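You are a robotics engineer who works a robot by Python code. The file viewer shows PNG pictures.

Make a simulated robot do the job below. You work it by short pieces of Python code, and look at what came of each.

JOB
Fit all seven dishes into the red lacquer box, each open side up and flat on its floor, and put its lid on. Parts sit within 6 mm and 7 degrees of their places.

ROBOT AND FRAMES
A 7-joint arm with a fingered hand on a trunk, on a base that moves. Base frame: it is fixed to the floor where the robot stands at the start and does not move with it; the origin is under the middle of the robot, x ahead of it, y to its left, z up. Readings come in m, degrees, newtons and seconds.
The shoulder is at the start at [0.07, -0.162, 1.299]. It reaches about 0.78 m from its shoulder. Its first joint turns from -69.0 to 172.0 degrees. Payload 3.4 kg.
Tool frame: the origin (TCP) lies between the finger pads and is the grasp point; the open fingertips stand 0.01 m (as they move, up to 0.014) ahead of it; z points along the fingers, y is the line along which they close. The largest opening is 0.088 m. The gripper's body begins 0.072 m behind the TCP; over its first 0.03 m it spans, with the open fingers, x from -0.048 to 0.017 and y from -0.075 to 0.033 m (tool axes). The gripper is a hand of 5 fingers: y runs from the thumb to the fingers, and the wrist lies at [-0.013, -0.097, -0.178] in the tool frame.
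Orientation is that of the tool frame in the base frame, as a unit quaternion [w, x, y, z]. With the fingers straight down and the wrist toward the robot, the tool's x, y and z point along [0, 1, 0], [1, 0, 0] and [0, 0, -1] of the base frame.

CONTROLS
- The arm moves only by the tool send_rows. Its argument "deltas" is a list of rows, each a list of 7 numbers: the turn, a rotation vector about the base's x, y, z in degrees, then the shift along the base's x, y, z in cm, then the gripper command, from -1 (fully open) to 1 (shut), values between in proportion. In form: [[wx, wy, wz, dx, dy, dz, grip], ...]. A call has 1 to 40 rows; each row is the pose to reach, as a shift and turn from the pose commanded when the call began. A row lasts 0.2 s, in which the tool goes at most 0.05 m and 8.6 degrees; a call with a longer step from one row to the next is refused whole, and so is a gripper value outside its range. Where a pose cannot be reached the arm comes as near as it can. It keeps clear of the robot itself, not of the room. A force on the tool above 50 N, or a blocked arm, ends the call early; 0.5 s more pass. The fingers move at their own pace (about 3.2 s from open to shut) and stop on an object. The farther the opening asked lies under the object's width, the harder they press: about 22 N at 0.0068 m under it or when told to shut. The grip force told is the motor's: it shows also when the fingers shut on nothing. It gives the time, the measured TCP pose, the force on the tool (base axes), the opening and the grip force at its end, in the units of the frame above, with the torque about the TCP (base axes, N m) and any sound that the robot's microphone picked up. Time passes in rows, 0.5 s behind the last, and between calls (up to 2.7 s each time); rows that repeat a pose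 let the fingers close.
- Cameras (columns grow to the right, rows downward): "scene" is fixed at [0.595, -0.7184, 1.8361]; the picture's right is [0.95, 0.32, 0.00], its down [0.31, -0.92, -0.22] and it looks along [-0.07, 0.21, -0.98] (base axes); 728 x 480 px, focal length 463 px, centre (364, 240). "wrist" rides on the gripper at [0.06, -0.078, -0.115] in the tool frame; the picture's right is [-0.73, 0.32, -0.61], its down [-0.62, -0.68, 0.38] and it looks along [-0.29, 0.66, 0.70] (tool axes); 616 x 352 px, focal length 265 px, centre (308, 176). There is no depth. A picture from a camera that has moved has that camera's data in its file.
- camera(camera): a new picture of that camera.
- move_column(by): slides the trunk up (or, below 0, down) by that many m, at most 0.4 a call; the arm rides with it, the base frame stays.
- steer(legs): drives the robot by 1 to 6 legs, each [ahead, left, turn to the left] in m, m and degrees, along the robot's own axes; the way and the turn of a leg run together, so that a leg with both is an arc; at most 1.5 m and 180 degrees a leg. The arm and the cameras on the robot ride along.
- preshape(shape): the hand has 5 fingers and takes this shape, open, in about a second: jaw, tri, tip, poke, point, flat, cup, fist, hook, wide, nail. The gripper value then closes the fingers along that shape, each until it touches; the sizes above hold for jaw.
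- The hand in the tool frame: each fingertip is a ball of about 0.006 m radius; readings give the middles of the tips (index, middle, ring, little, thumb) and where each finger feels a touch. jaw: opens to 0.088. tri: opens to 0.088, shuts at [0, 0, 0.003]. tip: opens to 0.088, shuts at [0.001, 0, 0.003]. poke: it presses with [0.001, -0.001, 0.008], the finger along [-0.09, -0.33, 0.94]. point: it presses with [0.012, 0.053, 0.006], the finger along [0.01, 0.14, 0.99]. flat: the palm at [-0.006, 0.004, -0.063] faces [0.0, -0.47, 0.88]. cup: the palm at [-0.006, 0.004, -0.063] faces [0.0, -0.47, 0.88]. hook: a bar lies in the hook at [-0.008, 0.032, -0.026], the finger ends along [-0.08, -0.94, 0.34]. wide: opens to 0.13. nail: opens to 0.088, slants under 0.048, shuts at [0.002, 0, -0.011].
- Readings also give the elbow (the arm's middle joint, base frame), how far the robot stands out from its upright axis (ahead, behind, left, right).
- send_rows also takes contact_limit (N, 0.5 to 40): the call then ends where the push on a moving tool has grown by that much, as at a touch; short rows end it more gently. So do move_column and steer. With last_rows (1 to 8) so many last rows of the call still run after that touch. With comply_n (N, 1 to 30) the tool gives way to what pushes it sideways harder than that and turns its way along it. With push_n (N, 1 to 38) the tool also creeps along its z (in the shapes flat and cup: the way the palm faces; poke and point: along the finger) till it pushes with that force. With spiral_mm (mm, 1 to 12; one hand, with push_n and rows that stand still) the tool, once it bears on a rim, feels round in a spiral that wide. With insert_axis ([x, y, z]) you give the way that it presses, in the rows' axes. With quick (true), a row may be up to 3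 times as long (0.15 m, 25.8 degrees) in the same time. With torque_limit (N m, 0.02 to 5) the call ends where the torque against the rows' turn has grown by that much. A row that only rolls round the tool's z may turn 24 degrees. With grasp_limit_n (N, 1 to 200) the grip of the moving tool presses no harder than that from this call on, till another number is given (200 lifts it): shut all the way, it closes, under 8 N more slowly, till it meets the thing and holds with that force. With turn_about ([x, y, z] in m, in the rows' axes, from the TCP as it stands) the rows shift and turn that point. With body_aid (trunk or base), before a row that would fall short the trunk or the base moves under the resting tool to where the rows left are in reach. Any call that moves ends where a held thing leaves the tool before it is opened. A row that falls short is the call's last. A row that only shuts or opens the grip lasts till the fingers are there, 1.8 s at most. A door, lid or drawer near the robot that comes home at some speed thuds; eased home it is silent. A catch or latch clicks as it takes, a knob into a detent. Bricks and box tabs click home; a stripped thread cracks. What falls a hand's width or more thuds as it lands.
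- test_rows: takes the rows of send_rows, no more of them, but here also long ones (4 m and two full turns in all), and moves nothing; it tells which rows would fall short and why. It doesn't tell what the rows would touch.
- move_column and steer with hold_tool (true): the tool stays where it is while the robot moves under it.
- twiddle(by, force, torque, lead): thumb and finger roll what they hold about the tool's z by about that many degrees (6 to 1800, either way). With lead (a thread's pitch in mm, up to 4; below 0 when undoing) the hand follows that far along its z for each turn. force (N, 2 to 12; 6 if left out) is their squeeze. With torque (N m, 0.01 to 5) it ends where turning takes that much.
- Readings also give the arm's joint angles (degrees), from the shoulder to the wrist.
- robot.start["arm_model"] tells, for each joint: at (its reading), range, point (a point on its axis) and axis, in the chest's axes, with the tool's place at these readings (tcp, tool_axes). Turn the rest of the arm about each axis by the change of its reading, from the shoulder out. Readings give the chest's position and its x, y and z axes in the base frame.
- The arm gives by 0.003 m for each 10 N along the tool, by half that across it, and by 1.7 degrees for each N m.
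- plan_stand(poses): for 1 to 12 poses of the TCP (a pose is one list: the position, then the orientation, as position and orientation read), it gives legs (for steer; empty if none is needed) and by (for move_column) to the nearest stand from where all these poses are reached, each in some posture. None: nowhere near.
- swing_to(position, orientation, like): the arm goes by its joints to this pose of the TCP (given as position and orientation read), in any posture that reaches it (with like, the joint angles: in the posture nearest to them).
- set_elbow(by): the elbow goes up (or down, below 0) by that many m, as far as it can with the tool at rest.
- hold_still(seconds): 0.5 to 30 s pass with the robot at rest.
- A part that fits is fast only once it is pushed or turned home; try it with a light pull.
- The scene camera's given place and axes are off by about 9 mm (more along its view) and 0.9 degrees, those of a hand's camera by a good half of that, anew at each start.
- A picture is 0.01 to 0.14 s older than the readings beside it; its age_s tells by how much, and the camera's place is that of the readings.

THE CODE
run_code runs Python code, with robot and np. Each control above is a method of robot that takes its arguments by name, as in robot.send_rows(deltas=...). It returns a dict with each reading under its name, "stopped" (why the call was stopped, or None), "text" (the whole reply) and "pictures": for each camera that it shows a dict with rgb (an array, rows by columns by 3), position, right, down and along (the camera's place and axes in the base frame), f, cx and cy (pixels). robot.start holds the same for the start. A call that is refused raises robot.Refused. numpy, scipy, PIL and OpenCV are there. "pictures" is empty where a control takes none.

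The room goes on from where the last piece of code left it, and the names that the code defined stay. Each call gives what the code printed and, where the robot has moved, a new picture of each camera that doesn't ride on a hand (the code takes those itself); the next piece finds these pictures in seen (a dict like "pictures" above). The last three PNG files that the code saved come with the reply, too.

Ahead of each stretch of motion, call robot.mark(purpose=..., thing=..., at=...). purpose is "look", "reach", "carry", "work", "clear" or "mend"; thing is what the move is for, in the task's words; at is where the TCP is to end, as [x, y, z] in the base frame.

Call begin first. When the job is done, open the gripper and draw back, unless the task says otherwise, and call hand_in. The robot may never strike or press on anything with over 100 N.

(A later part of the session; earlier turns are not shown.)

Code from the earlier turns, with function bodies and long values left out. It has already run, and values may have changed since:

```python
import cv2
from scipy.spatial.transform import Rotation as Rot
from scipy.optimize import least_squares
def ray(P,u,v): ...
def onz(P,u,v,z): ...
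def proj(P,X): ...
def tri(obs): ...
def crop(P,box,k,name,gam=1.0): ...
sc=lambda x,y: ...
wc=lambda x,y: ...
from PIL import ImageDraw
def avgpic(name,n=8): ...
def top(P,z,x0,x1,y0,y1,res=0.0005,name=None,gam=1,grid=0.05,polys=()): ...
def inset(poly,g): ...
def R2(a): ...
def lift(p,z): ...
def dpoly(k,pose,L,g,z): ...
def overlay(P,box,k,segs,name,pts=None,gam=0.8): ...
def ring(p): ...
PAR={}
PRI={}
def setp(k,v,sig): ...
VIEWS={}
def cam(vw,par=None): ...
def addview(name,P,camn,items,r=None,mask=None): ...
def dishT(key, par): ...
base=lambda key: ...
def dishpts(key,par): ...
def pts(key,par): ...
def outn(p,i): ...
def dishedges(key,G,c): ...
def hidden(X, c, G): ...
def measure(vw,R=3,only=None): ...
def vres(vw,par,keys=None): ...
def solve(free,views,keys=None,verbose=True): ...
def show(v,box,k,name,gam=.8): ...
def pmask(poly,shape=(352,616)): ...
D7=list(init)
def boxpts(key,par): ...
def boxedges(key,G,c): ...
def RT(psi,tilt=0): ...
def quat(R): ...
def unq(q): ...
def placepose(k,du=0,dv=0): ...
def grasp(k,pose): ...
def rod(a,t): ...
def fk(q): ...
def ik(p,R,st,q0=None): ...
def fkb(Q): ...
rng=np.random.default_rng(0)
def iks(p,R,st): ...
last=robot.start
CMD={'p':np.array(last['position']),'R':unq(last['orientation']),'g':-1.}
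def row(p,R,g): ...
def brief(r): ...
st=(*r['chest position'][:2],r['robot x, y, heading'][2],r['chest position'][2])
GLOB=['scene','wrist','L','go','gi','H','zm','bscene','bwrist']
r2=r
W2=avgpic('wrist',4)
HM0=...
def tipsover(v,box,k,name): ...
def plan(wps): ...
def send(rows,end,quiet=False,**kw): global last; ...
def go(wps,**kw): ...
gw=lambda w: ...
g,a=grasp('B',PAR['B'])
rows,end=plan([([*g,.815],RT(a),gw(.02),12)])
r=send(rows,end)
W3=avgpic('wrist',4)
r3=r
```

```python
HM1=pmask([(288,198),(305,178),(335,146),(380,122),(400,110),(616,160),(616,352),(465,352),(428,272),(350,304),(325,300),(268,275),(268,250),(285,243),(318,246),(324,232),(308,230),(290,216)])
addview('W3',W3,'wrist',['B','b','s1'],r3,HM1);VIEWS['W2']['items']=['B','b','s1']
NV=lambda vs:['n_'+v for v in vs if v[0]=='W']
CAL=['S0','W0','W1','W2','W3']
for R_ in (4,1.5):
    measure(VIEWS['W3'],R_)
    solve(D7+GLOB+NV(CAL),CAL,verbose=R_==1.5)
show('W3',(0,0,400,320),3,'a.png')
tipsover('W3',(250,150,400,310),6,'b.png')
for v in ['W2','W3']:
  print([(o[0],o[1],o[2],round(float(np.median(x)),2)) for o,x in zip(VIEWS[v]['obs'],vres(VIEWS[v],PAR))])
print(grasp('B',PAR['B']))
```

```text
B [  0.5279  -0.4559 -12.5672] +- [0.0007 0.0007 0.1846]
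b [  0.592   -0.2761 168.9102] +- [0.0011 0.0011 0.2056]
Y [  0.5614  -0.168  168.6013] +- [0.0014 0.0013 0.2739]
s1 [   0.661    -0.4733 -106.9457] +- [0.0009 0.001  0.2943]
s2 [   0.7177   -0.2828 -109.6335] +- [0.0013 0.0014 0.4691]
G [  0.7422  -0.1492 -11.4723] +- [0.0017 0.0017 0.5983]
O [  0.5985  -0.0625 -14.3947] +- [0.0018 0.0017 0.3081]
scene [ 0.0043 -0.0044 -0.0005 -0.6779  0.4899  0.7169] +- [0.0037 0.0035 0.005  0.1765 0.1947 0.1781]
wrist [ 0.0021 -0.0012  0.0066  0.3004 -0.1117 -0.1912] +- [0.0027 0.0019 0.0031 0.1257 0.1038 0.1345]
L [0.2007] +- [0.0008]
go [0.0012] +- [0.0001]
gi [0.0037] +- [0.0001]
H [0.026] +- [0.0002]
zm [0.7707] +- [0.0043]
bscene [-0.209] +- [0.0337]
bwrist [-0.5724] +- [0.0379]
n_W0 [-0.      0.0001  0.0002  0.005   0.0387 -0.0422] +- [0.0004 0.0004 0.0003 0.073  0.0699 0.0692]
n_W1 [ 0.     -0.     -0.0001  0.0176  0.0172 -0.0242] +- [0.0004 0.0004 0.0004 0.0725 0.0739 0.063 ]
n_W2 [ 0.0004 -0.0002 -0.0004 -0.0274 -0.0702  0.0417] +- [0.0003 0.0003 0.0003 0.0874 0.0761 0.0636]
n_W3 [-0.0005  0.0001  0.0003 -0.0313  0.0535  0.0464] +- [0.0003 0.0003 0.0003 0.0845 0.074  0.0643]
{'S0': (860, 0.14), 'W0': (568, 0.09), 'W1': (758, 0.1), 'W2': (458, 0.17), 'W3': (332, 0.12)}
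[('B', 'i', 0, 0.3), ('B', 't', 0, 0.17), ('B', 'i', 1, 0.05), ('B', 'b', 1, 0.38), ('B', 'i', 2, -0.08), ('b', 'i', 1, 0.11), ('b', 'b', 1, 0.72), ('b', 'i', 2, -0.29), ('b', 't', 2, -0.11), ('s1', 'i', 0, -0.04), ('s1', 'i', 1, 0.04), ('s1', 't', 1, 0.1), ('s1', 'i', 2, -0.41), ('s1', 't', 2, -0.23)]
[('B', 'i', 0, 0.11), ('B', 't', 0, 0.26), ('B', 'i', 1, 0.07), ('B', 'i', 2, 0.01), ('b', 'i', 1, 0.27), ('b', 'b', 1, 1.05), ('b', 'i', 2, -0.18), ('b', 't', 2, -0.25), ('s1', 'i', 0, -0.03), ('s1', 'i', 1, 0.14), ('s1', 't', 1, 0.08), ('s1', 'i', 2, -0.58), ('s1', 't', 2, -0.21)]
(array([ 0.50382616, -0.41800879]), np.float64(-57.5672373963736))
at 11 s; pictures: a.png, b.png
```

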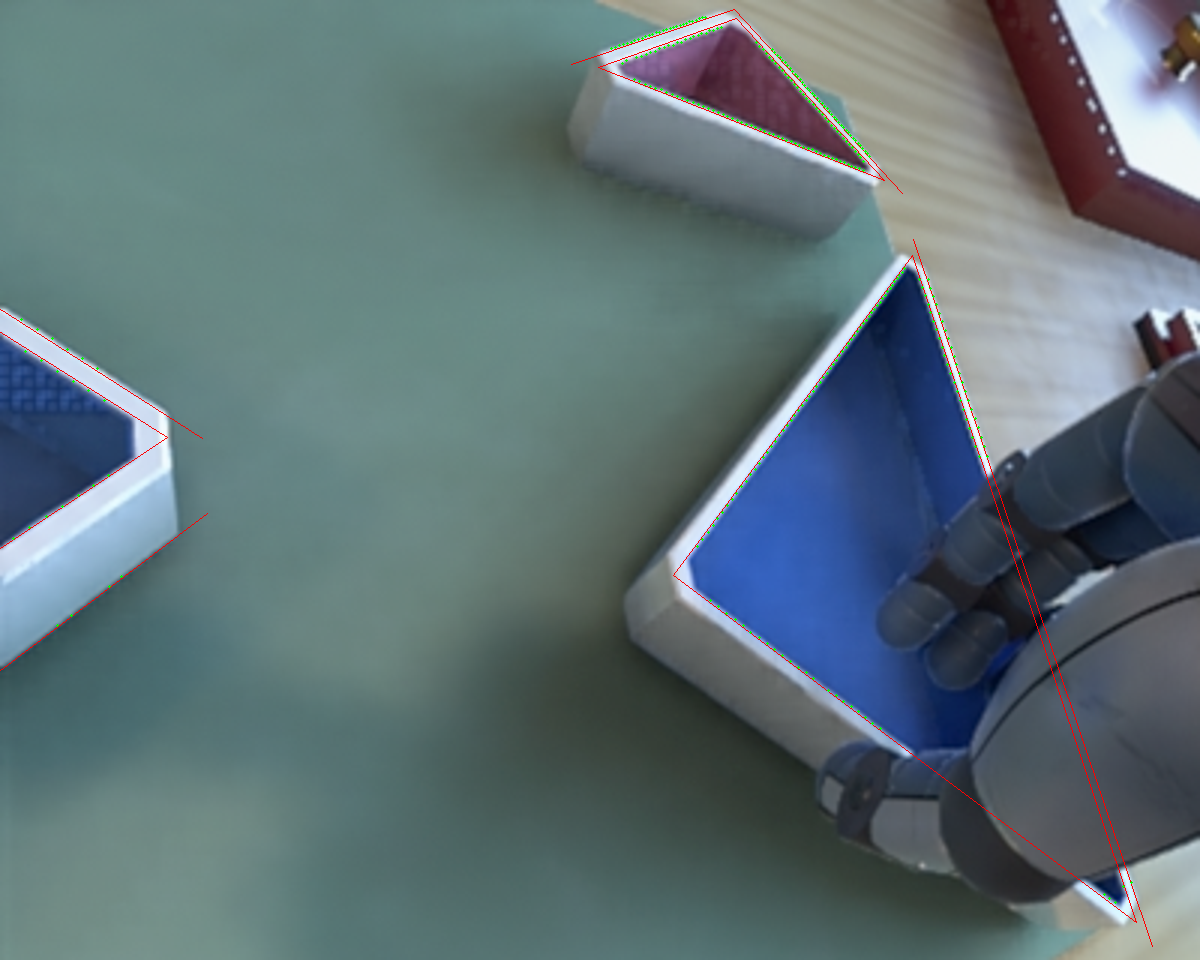

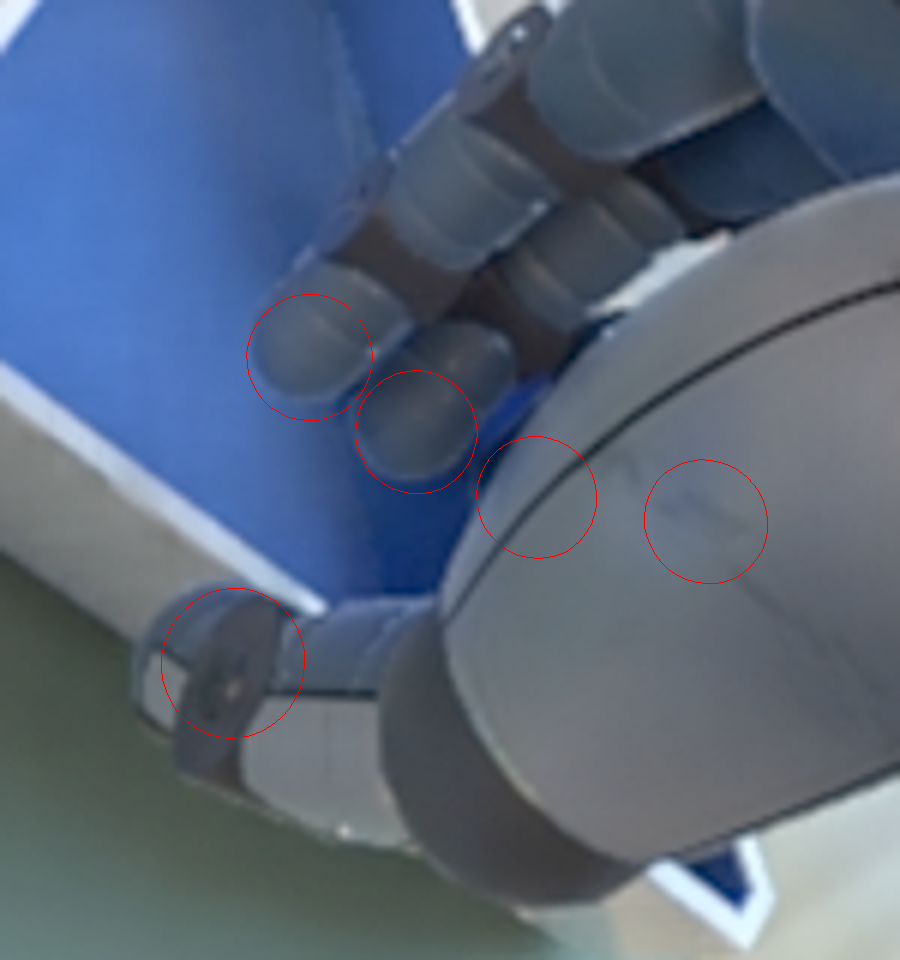

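```python
g,a=grasp('B',PAR['B'])
r=go([([*g,.797],RT(a),gw(.018),2),([*g,.789],None,gw(.014),2),([*g,.789],None,1,1),([*g,.789],None,1,2)])
if not r['stopped']:
    robot.mark(purpose='carry',thing='large blue triangular dish',at=[.425,-.80,.795])
    r=go([([*g,.80],None,1,2),([g[0]-.004,g[1]-.02,.83],None,1,3)])
W4=avgpic('wrist',4);r4=r;crop(W4,(0,0,616,352),2,'a.png',.8);S4=avgpic('scene',4)
```

```text
clock: 13.9
position: [0.5041, -0.4179, 0.7887]
orientation: [0.001, 0.96, 0.279, 0.001]
force: [0.2, -0.6, -0.5]
mean force: [0.18, 0.11, 0.26]
moment: [-0.05, -0.03, -0.02]
grip_width: 0.0039
grip_force: 22.1
shape: jaw
fingertips: [[0.0024, 0.007, 0.0013], [-0.0105, 0.003, 0.0017], [-0.0236, 0.0009, -0.0013], [-0.0366, 0.004, -0.0114], [0.0012, -0.0044, 0.001]]
touch: [[0.0035, 0.0042, 0.0021], [-0.0092, -0.0001, 0.0019], [-0.0206, -0.004, -0.0007], -, [-0.0004, -0.0014, 0.0008]]
joint angles: [35.7, 36.4, -100.6, 75.3, 11.1, -68.4, 140.9]
elbow: [0.3503, -0.4788, 1.1705]
joints allow a turn about the tool's z of: [90.0, -80.0]
trunk travel left (down, up): [-0.875, 0.065]
robot x, y, heading: [0.1325, -0.153, -0.2]
stands out: [0.409, 0.261, 0.261, 0.394]
chest position: [0.1311, -0.1569, 1.3897]
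chest axes: [[1.0, -0.0042, -0.0005], [0.0042, 1.0, 0.0017], [0.0005, -0.0017, 1.0]]
err mm [ 0.3  0.1 -0.3] deg [-0.08 -0.14 -0.02]
clock: 15.4
position: [0.4988, -0.4379, 0.831]
orientation: [-0.001, 0.96, 0.279, 0.001]
force: [0.3, 0.5, -1.5]
moment: [0.06, 0.02, -0.01]
grip_width: 0.0016
grip_force: 21.8
shape: jaw
fingertips: [[0.0085, 0.0073, 0.0033], [-0.011, 0.0031, 0.0028], [-0.0236, 0.0009, -0.0013], [-0.0366, 0.004, -0.0114], [0.0032, -0.0051, 0.001]]
touch: [[0.009, 0.0042, 0.0011], [-0.0099, -0.0001, 0.0013], [-0.0222, -0.002, -0.0018], -, [0.002, -0.0025, 0.001]]
joint angles: [37.9, 45.1, -99.3, 88.3, 11.6, -73.0, 139.0]
elbow: [0.3381, -0.5148, 1.1956]
joints allow a turn about the tool's z of: [60.0, -90.0]
trunk travel left (down, up): [-0.875, 0.065]
robot x, y, heading: [0.1325, -0.153, -0.2]
stands out: [0.403, 0.261, 0.261, 0.432]
chest position: [0.1311, -0.1574, 1.3897]
chest axes: [[1.0, -0.0042, -0.0005], [0.0042, 1.0, 0.0021], [0.0005, -0.0021, 1.0]]
err mm [-1.   0.1  1. ] deg [ 0.14 -0.08 -0.02]
at 15 s; pictures: scene, a.png
```

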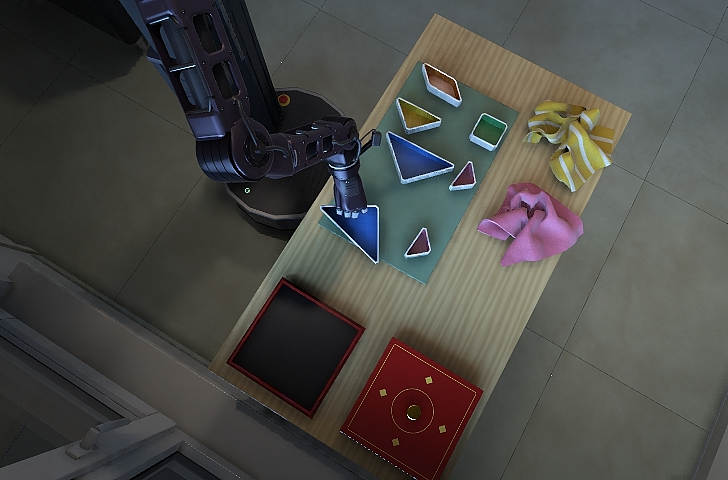

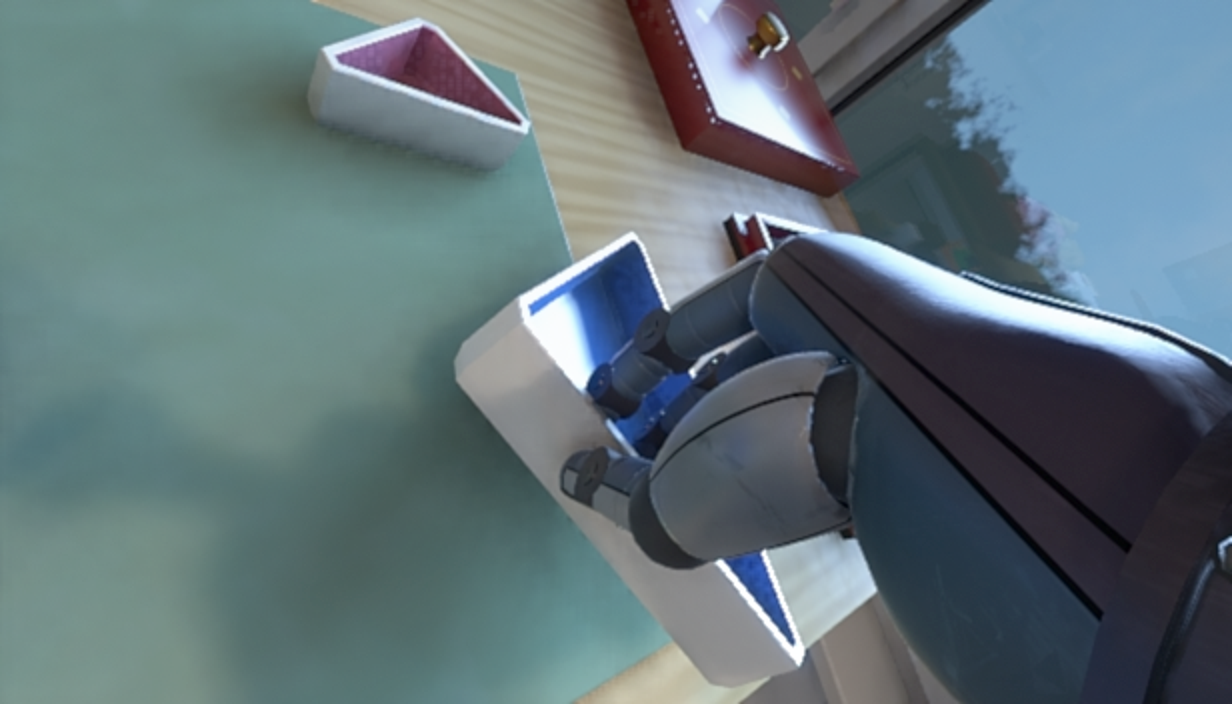

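```python
def initfree(key,x0,corr):
    setp(key,x0,[.05,.05,30,.05,30,30])
    def f(x):
        par=dict(PAR);par[key]=x;G=pts(key,par)['i']
        return np.concatenate([proj(cam(VIEWS[v]),G[i])-uv for v,i,uv in corr]+[(x-x0)/PRI[key][1]])
    if corr: PAR[key]=least_squares(f,x0,x_scale=PRI[key][1]).x
HM2=pmask([(290,180),(318,152),(335,146),(380,122),(400,110),(616,160),(616,352),(465,352),(428,272),(350,284),(325,286),(276,248),(276,225),(300,218),(312,222),(292,200)])
addview('W4',W4,'wrist',['B#1','s1'],r4,HM2);addview('S4',S4,'scene',['B#1'],None,pmask([(330,170),(368,170),(369,220),(332,220)],(480,728)))
initfree('B#1',np.array([.51,-.47,-28,.83,0,0]),[('S4',0,(321,207)),('S4',1,(378,262)),('S4',2,(379,206)),('W4',2,(261,152)),('W4',1,(318,118)),('W4',0,(401,330))]);print(PAR['B#1'])
for R_ in(3,2,1.5):
    measure(VIEWS['W4'],R_);measure(VIEWS['S4'],R_);solve(['B#1','n_W4'],['W4','S4'],verbose=R_==1.5)
show('W4',(140,0,440,352),3,'a.png');show('S4',(300,170,440,290),7,'b.png')
print(pts('B#1',PAR))
```

```text
[  0.5160599   -0.4827181  -27.04195925   0.82348005  19.59478448   4.83138487]
B#1 [  0.5154  -0.482  -27.0841   0.8223  18.0983   5.8426] +- [0.0002 0.0002 0.137  0.0005 0.5886 0.3657]
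n_W4 [ 0.0003  0.0009 -0.0007  0.0709  0.1396  0.1171] +- [0.0002 0.0003 0.0003 0.0919 0.0798 0.0782]
{'W4': (323, 0.15), 'S4': (116, 0.09)}
{'i': array([[ 0.42121253, -0.46911101,  0.83650585],
       [ 0.58179828, -0.54562719,  0.79440317],
       [ 0.54420338, -0.42935147,  0.83652385]]), 't': array([[ 0.41474159, -0.46871857,  0.83731979],
       [ 0.5859331 , -0.55028819,  0.79243646],
       [ 0.54585527, -0.42633314,  0.83733897]]), 'b': array([[ 0.41214063, -0.46066173,  0.81275707],
       [ 0.58333213, -0.54223135,  0.76787374],
       [ 0.54325431, -0.41827629,  0.81277625]])}
at 15 s; pictures: a.png, b.png
```

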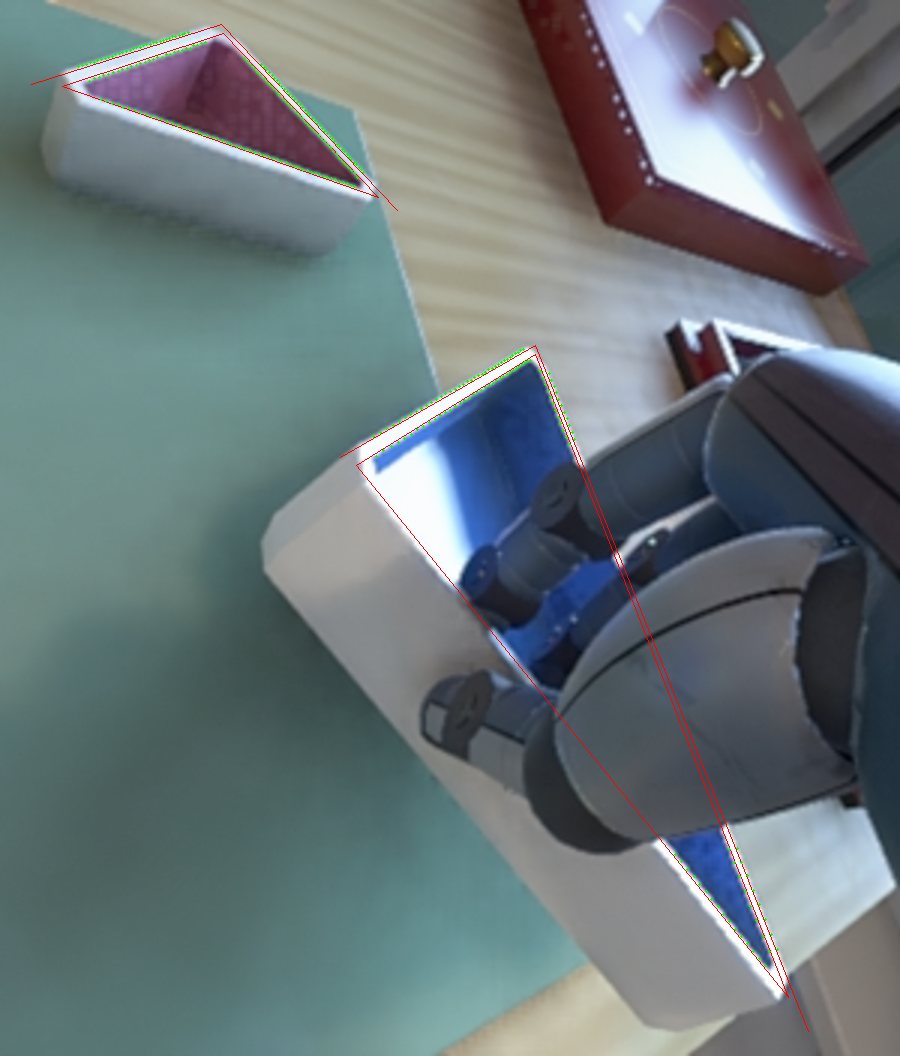

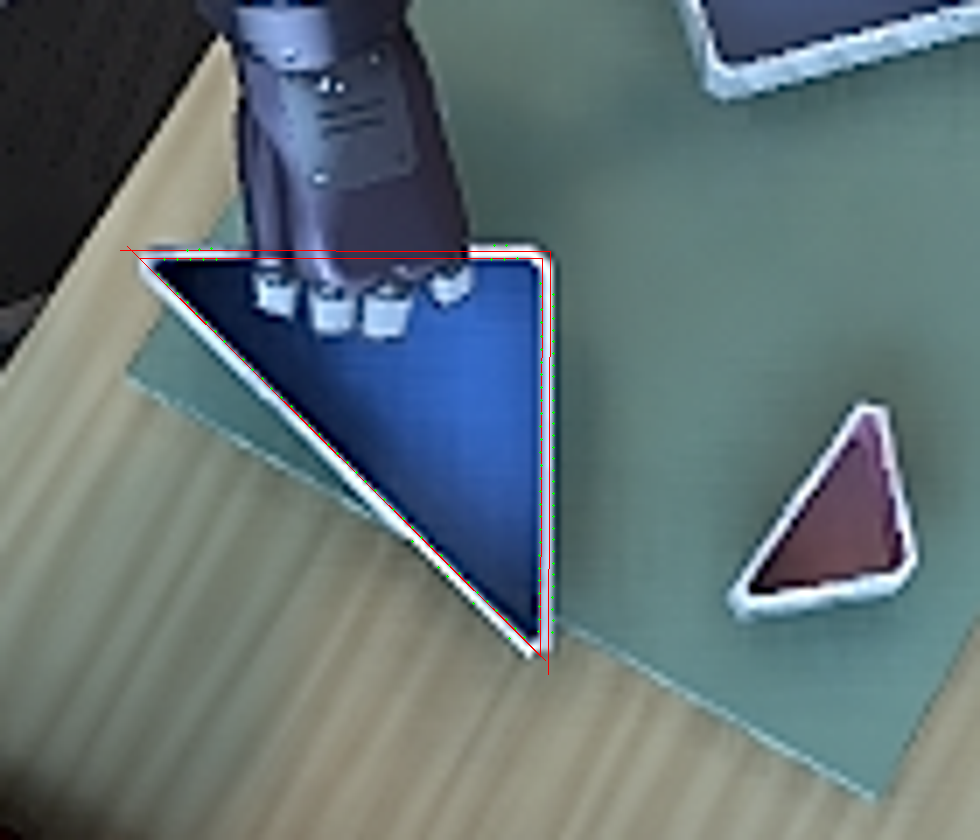

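```python
def inhand(key,r):
    M,t=dishT(key,PAR);R=unq(r['orientation']).as_matrix();return R.T@M,R.T@(t-r['position'])
def tofree(M,t):
    z=M[:,2];ax=np.cross([0,0,1],z);s=np.linalg.norm(ax);w=ax/max(s,1e-9)*np.arctan2(s,z[2]);Y=Rot.from_rotvec(w).as_matrix().T@M
    return np.array([t[0],t[1],np.degrees(np.arctan2(Y[1,0],Y[0,0])),t[2],*np.degrees(w[:2])])
def predict(ih,r):
    R=unq(r['orientation']).as_matrix();return tofree(R@ih[0],R@ih[1]+r['position'])
ih=inhand('B#1',r4)
r=go([(CMD['p']+[-.003,-.02,.012],None,1,3),(CMD['p']+[-.003,-.02,.012],None,1,2)]);r5=r
W5=avgpic('wrist',4);S5=avgpic('scene',4)
def handmask(r,P):
    m=np.zeros(P['rgb'].shape[:2],np.uint8);R=unq(r['orientation']);p=np.array(r['position'])
    for c_ in ([[x,y,z] for x in(-.046,.019) for y,z in((-.015,.008),(.015,.008),(.034,-.03),(.036,-.075),(-.08,-.06),(-.13,-.16),(-.06,-.2))],
               [[.06+x,-.078+y,-.125+z] for x in(-.05,.03) for y in(-.035,.025) for z in(-.04,.02)]):
        cv2.fillConvexPoly(m,cv2.convexHull(proj(P,R.apply(c_)+p).astype(np.int32)),1)
    a,b=proj(P,np.array([R.apply([-.013,-.097,-.178])+p,r['elbow']])).astype(int);cv2.line(m,tuple(map(int,a)),tuple(map(int,b)),1,56);cv2.circle(m,tuple(map(int,b)),48,1,-1)
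    return m>0
addview('W5',W5,'wrist',['B#2','s1'],r5,HM2);addview('S5',S5,'scene',['B#2'],None,handmask(r,cam(VIEWS['S0'])))
initfree('B#2',predict(ih,r),[]);print(PAR['B#2'])
for R_ in(6,3,1.5):
    measure(VIEWS['W5'],R_);measure(VIEWS['S5'],min(R_,2));solve(['B#2','n_W5'],['W5','S5'],verbose=R_==1.5)
show('W5',(140,0,440,352),3,'a.png')
print(pts('B#2',PAR)['b'])
```

```text
clock: 16.7
position: [0.4964, -0.4581, 0.8426]
orientation: [-0.001, 0.96, 0.279, 0.002]
force: [-0.1, -0.4, -1.9]
mean force: [-0.08, -0.11, -1.4]
moment: [0.08, 0.01, -0.03]
grip_width: 0.0015
grip_force: 22.5
shape: jaw
fingertips: [[0.0041, 0.0081, 0.0024], [-0.0104, 0.0025, 0.0032], [-0.0234, 0.0001, -0.0007], [-0.0366, 0.004, -0.0114], [0.0021, -0.0039, 0.0012]]
touch: [[0.0048, 0.0058, 0.0021], [-0.008, -0.0004, 0.0011], [-0.0207, -0.0034, -0.0019], -, [-0.0003, -0.0005, 0.0033]]
joint angles: [39.8, 49.1, -100.9, 91.5, 12.2, -71.9, 139.0]
elbow: [0.338, -0.5312, 1.2145]
joints allow a turn about the tool's z of: [60.0, -80.0]
trunk travel left (down, up): [-0.875, 0.065]
robot x, y, heading: [0.1325, -0.153, -0.2]
stands out: [0.401, 0.261, 0.261, 0.448]
chest position: [0.1312, -0.1573, 1.3893]
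chest axes: [[1.0, -0.0042, -0.0005], [0.0042, 1.0, 0.002], [0.0005, -0.002, 1.0]]
err mm [-0.4 -0.1  0.6] deg [ 0.17 -0.19 -0.02]
[  0.51301578  -0.50217762 -27.06499782   0.83391769  18.12904107   5.73654861]
B#2 [  0.5069  -0.5045 -35.7814   0.833   20.1966   9.0082] +- [0.0003 0.0002 0.1765 0.0004 0.2783 0.2846]
n_W5 [-0.0001 -0.0003  0.0005 -0.0136 -0.1447 -0.0084] +- [0.0003 0.0003 0.0003 0.0924 0.0796 0.0806]
{'W5': (275, 0.18), 'S5': (116, 0.46)}
[[ 0.40708659 -0.46934694  0.8345466 ]
 [ 0.56012814 -0.57196905  0.77113024]
 [ 0.54204523 -0.44490419  0.82127855]]
at 17 s; pictures: scene, a.png
```

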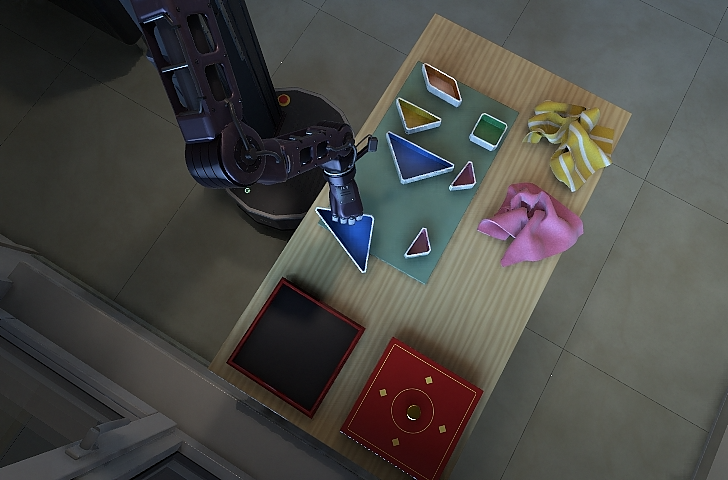

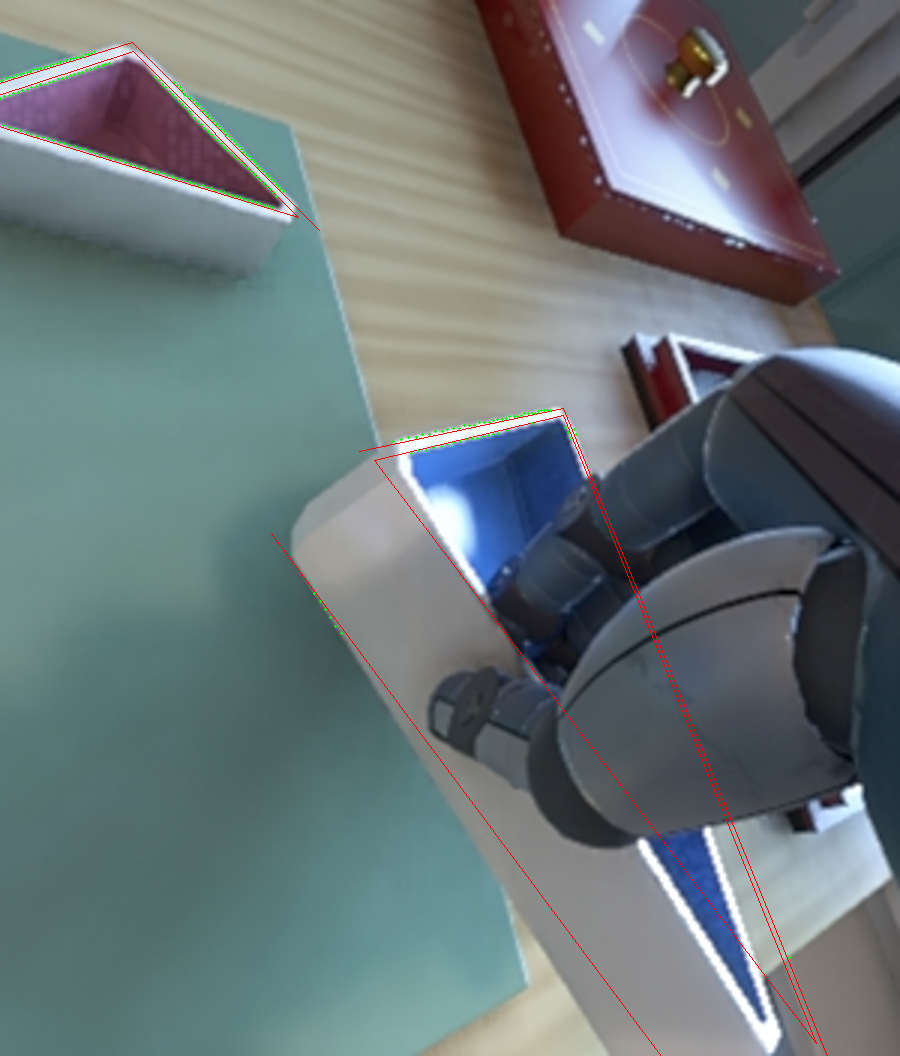

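```python
PAR['n_W5'][:]=0
initfree('B#2',PAR['B#2'],[('S5',0,(317,209)),('S5',1,(364,272)),('S5',2,(374,217)),('W5',2,(273,152)),('W5',1,(328,137)),('W5',0,(399,349))]);print(PAR['B#2'])
for R_ in(4,2,1.5):
    measure(VIEWS['W5'],R_);measure(VIEWS['S5'],min(R_,2));solve(['B#2','n_W5'],['W5','S5'],verbose=R_==1.5)
show('W5',(140,0,440,352),3,'a.png');show('S5',(300,170,440,290),6,'b.png')
print(pts('B#2',PAR)['b'])
for k,r_ in(('B#1',r4),('B#2',r5)):
    G=pts(k,PAR);R=unq(r_['orientation']);o=G['t'][2];e=G['t'][0]-o;e/=np.linalg.norm(e);dn=(G['b'][2]-o)/PAR['H'][0];nn=np.cross(e,dn)
    print(k,'tips along/in/depth',((R.apply(r_['fingertips'])+r_['position']-o)@np.c_[e,nn,dn]*1000).round(1).tolist())
    print(r_['touch'])
SEED=rng.uniform([-20,10,-125,20,-30,-80,-30],[80,100,0,120,90,-10,165],(80,7))
for psi in(-103,-85,-60):
  print(psi,[(int(m),q.round()) for z in(.79,.84) for m,q,e in [iks(np.array([.48,-.585,z]),RT(psi),(*st[:3],1.39))]])
```

```text
[  0.5064103   -0.50554471 -35.6895208    0.83062061  22.74133915   3.54727301]
B#2 [  0.5054  -0.5046 -36.2908   0.8321  23.0222   3.6009] +- [0.0002 0.0002 0.1488 0.0004 0.2503 0.2015]
n_W5 [-0.     -0.0001  0.0005 -0.0415 -0.1161 -0.0417] +- [0.0002 0.0002 0.0003 0.0918 0.0787 0.0783]
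{'W5': (320, 0.16), 'S5': (115, 0.13)}
[[ 0.40681266 -0.46645299  0.82662362]
 [ 0.56214079 -0.57065436  0.77194373]
 [ 0.54301286 -0.44555325  0.82645205]]
B#1 tips along/in/depth [[38.3, 4.5, 8.6], [58.2, 5.1, 7.9], [71.0, 4.8, 3.7], [82.8, 7.4, -7.8], [46.5, -6.3, 9.9]]
[[0.009, 0.0042, 0.0011], [-0.0099, -0.0001, 0.0013], [-0.0222, -0.002, -0.0018], None, [0.002, -0.0025, 0.001]]
B#2 tips along/in/depth [[41.0, 4.8, 9.0], [56.5, 5.8, 9.5], [69.4, 7.0, 4.8], [80.0, 11.0, -8.5], [47.6, -5.1, 11.9]]
[[0.0048, 0.0058, 0.0021], [-0.008, -0.0004, 0.0011], [-0.0207, -0.0034, -0.0019], None, [-0.0003, -0.0005, 0.0033]]
-103 [(25, array([ 17.,   3.,  44.,  50., -52., -55.,  86.])), (17, array([  50.,   50., -113.,   69.,   49.,  -64.,  155.]))]
-85 [(29, array([  7.,   7.,  30.,  59., -36., -51.,  74.])), (20, array([  50.,   53., -115.,   76.,   34.,  -59.,  151.]))]
-60 [(39, array([ -3.,  17.,  14.,  64., -15., -41.,  60.])), (30, array([  43.,   59., -109.,   80.,   13.,  -51.,  141.]))]
at 17 s; pictures: a.png, b.png
```

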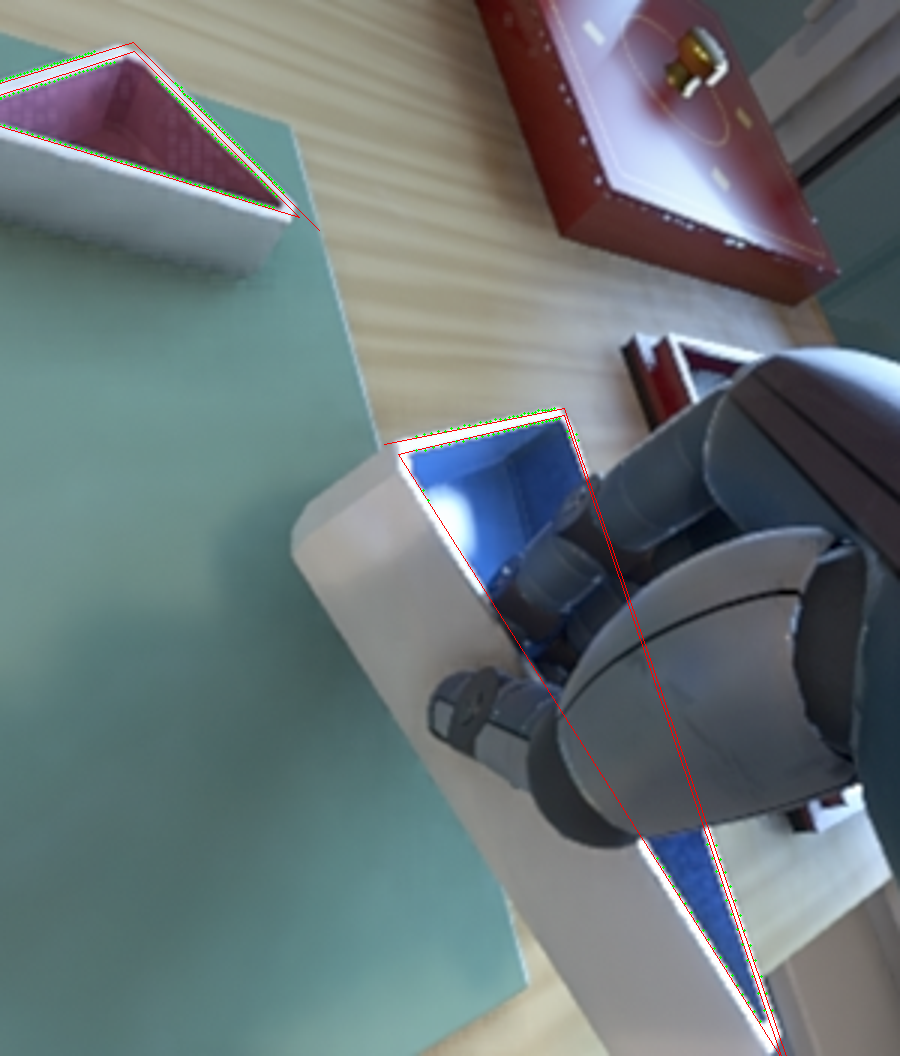

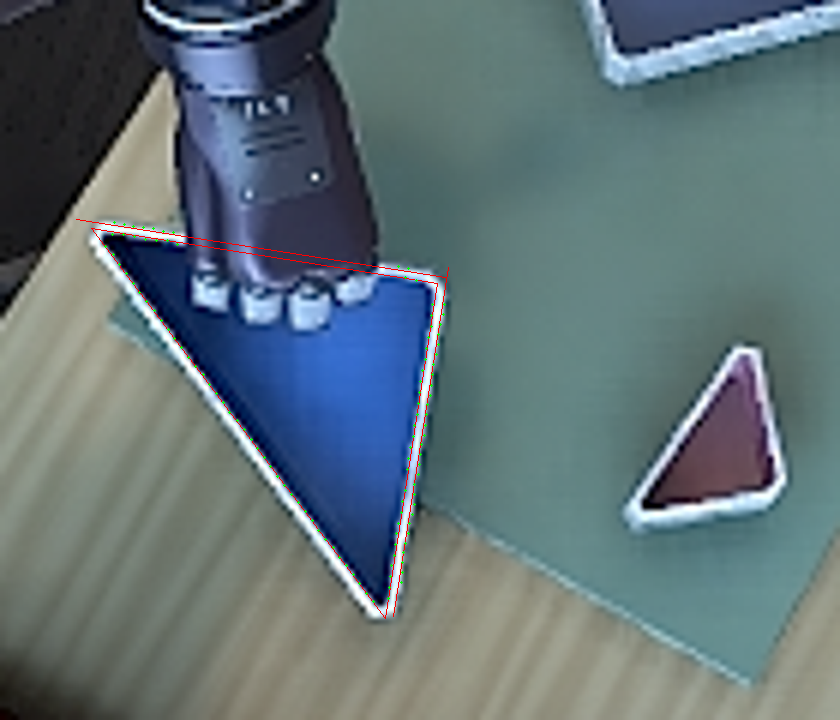

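```python
Sc=cam(VIEWS['S0'])
cp=np.array([onz(Sc,215+x/8,268+y/8,.776) for x,y in [(542,70),(1205,485),(775,1208),(88,755)]]);print([np.linalg.norm(a-b) for a,b in ring(cp)])
e=cp[1]-cp[0]+cp[2]-cp[3];setp('box',[*cp.mean(0)[:2],np.degrees(np.arctan2(e[1],e[0]))],[.02,.02,5]);print(PAR['box'])
from scipy.interpolate import PchipInterpolator
def spline(wps,n,gs=None):
    # wps: (fraction, p, R); eased flowing path from the commanded pose
    T=[0]+[w[0] for w in wps];Ps=[CMD['p']]+[np.array(w[1],float) for w in wps];Rs=[CMD['R']]
    for w in wps: Rs.append(Rs[-1] if w[2] is None else w[2])
    Y=np.c_[Ps,[(R*CMD['R'].inv()).as_rotvec() for R in Rs]];f=PchipInterpolator([-1]+T+[2],np.r_[Y[:1],Y,Y[-1:]])
    gs=gs or [(1,CMD['g'])];rows=[]
    for s in np.arange(1,n+1)/n:
        y=f(s);rows.append(row(y[:3],Rot.from_rotvec(y[3:])*CMD['R'],np.interp(s,[0]+[a for a,b in gs],[CMD['g']]+[b for a,b in gs])))
    return rows,(Ps[-1],Rs[-1],gs[-1][1])
g,a=grasp('B',placepose('B',0,.03));print(g)
rows,end=spline([(.3,[.488,-.51,.885],RT(-52)),(1,[*g,.95],RT(-36))],18)
t=robot.test_rows(deltas=rows)['text'];print(t)
if t.startswith('every'):
    r=send(rows,end,quiet=True);r6=r;W6=avgpic('wrist',4);S6=avgpic('scene',4);crop(W6,(0,0,616,352),2,'a.png',.7);print(r['fingertips'])
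```

```text
[np.float64(0.22409771894571284), np.float64(0.2249974807799212), np.float64(0.22673922505231764), np.float64(0.2249151785816939)]
[  0.46563264  -0.77444918 -13.74508011]
[ 0.43359245 -0.77196421]
every row is in reach
fingertips at the last pose, as now bent (base frame): [[0.442, -0.774, 0.947], [0.43, -0.782, 0.947], [0.42, -0.791, 0.951], [0.416, -0.804, 0.961], [0.432, -0.768, 0.949]]
{'stopped': None, 'position': [0.4339, -0.7719, 0.9497], 'force': [0.5, 0.6, -2.4], 'moment': [0.04, 0.07, 0.02], 'grip_width': 0.0021, 'grip_force': 22.5, 'joint angles': [30.8, 84.9, -91.0, 69.0, -18.8, -5.0, 139.1]} ['touch: [[0.006, 0.0045, 0.0009], [-0.0088, -0.0003, 0.0011], [-0.0213, -0.0032, -0.0023], -, [0.0, -0.002, 0.003]]']
err mm [ 0.3  0.1 -0.3] deg [0.   0.   0.16]
[[0.0053, 0.0068, 0.0027], [-0.0104, 0.0025, 0.0032], [-0.0226, -0.0005, -0.0001], [-0.0366, 0.004, -0.0114], [0.0012, -0.0047, 0.0003]]
at 21 s; pictures: scene, a.png
```

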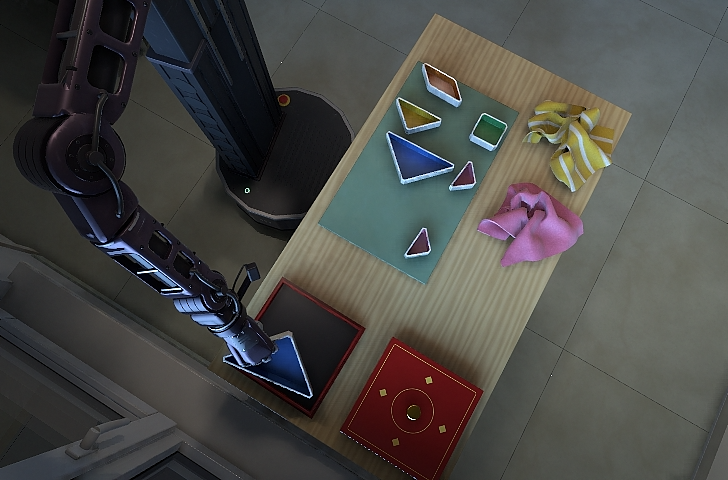

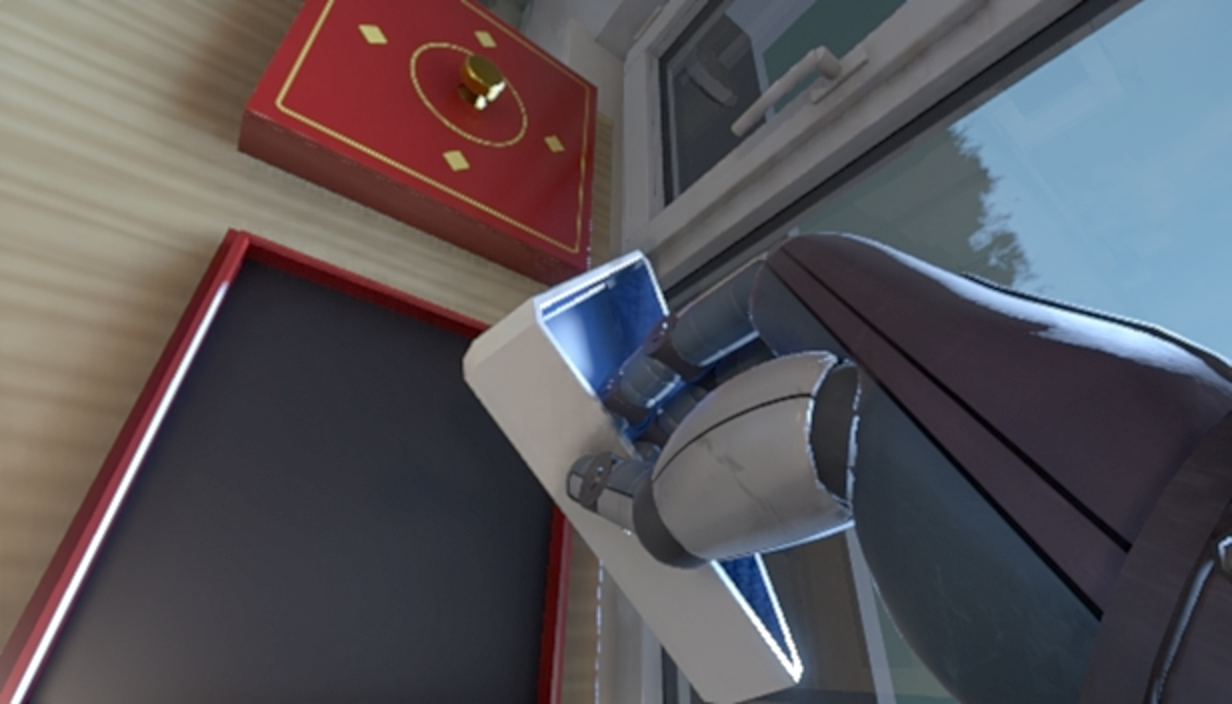

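```python
r=robot.move_column(by=-.085);brief(r);r7=r;last=r
CMD['p']=CMD['p']+[0,0,-.085]
W7=avgpic('wrist',4);S7=avgpic('scene',4)
HM3=HM2|pmask([(228,175),(265,142),(322,120),(340,160),(410,340),(400,352),(345,352),(228,195)])
addview('W6',W6,'wrist',['box'],r6,HM3);addview('W7',W7,'wrist',['box'],r7,HM3)
setp('zf',.776,.01);setp('hw',.013,.01);setp('Lp',.225,.005);setp('tw',.004,.001)
G=boxpts('box',PAR)
overlay(cam(VIEWS['W6']),(0,100,320,352),4,sum([ring(G[k]) for k in 'fwop'],[]),'a.png',gam=.6)
overlay(cam(VIEWS['W7']),(0,0,616,352),2,sum([ring(G[k]) for k in 'fwop'],[]),'b.png',gam=.6)
overlay(cam(VIEWS['W5']),(335,100,400,150),16,sum([ring(G[k]) for k in 'fwop'],[]),'c.png',gam=.6)
```

```text
{'stopped': None, 'clock': 23.1, 'position': [0.4332, -0.7718, 0.8641], 'orientation': [0.001, 0.89, 0.455, 0.0], 'force': [0.4, 0.5, -2.4], 'moment': [0.06, 0.05, 0.02], 'grip_width': 0.0021, 'grip_force': 21.3, 'shape': 'jaw', 'fingertips': [[0.0053, 0.0068, 0.0027], [-0.0104, 0.0025, 0.0032], [-0.0226, -0.0005, -0.0001], [-0.0366, 0.004, -0.0114], [0.0012, -0.0047, 0.0003]], 'touch': [[0.0055, 0.0043, 0.0015], [-0.0086, -0.0003, 0.0005], [-0.0213, -0.0032, -0.0018], None, [0.0003, -0.0016, 0.0028]], 'joint angles': [37.3, 84.7, -98.3, 68.7, -25.1, -5.1, 146.3], 'elbow': [0.2303, -0.6242, 1.2541], 'robot x, y, heading': [0.1325, -0.153, -0.2], 'chest position': [0.131, -0.1593, 1.3044]}
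at 23 s; pictures: scene, a.png, b.png, c.png
```

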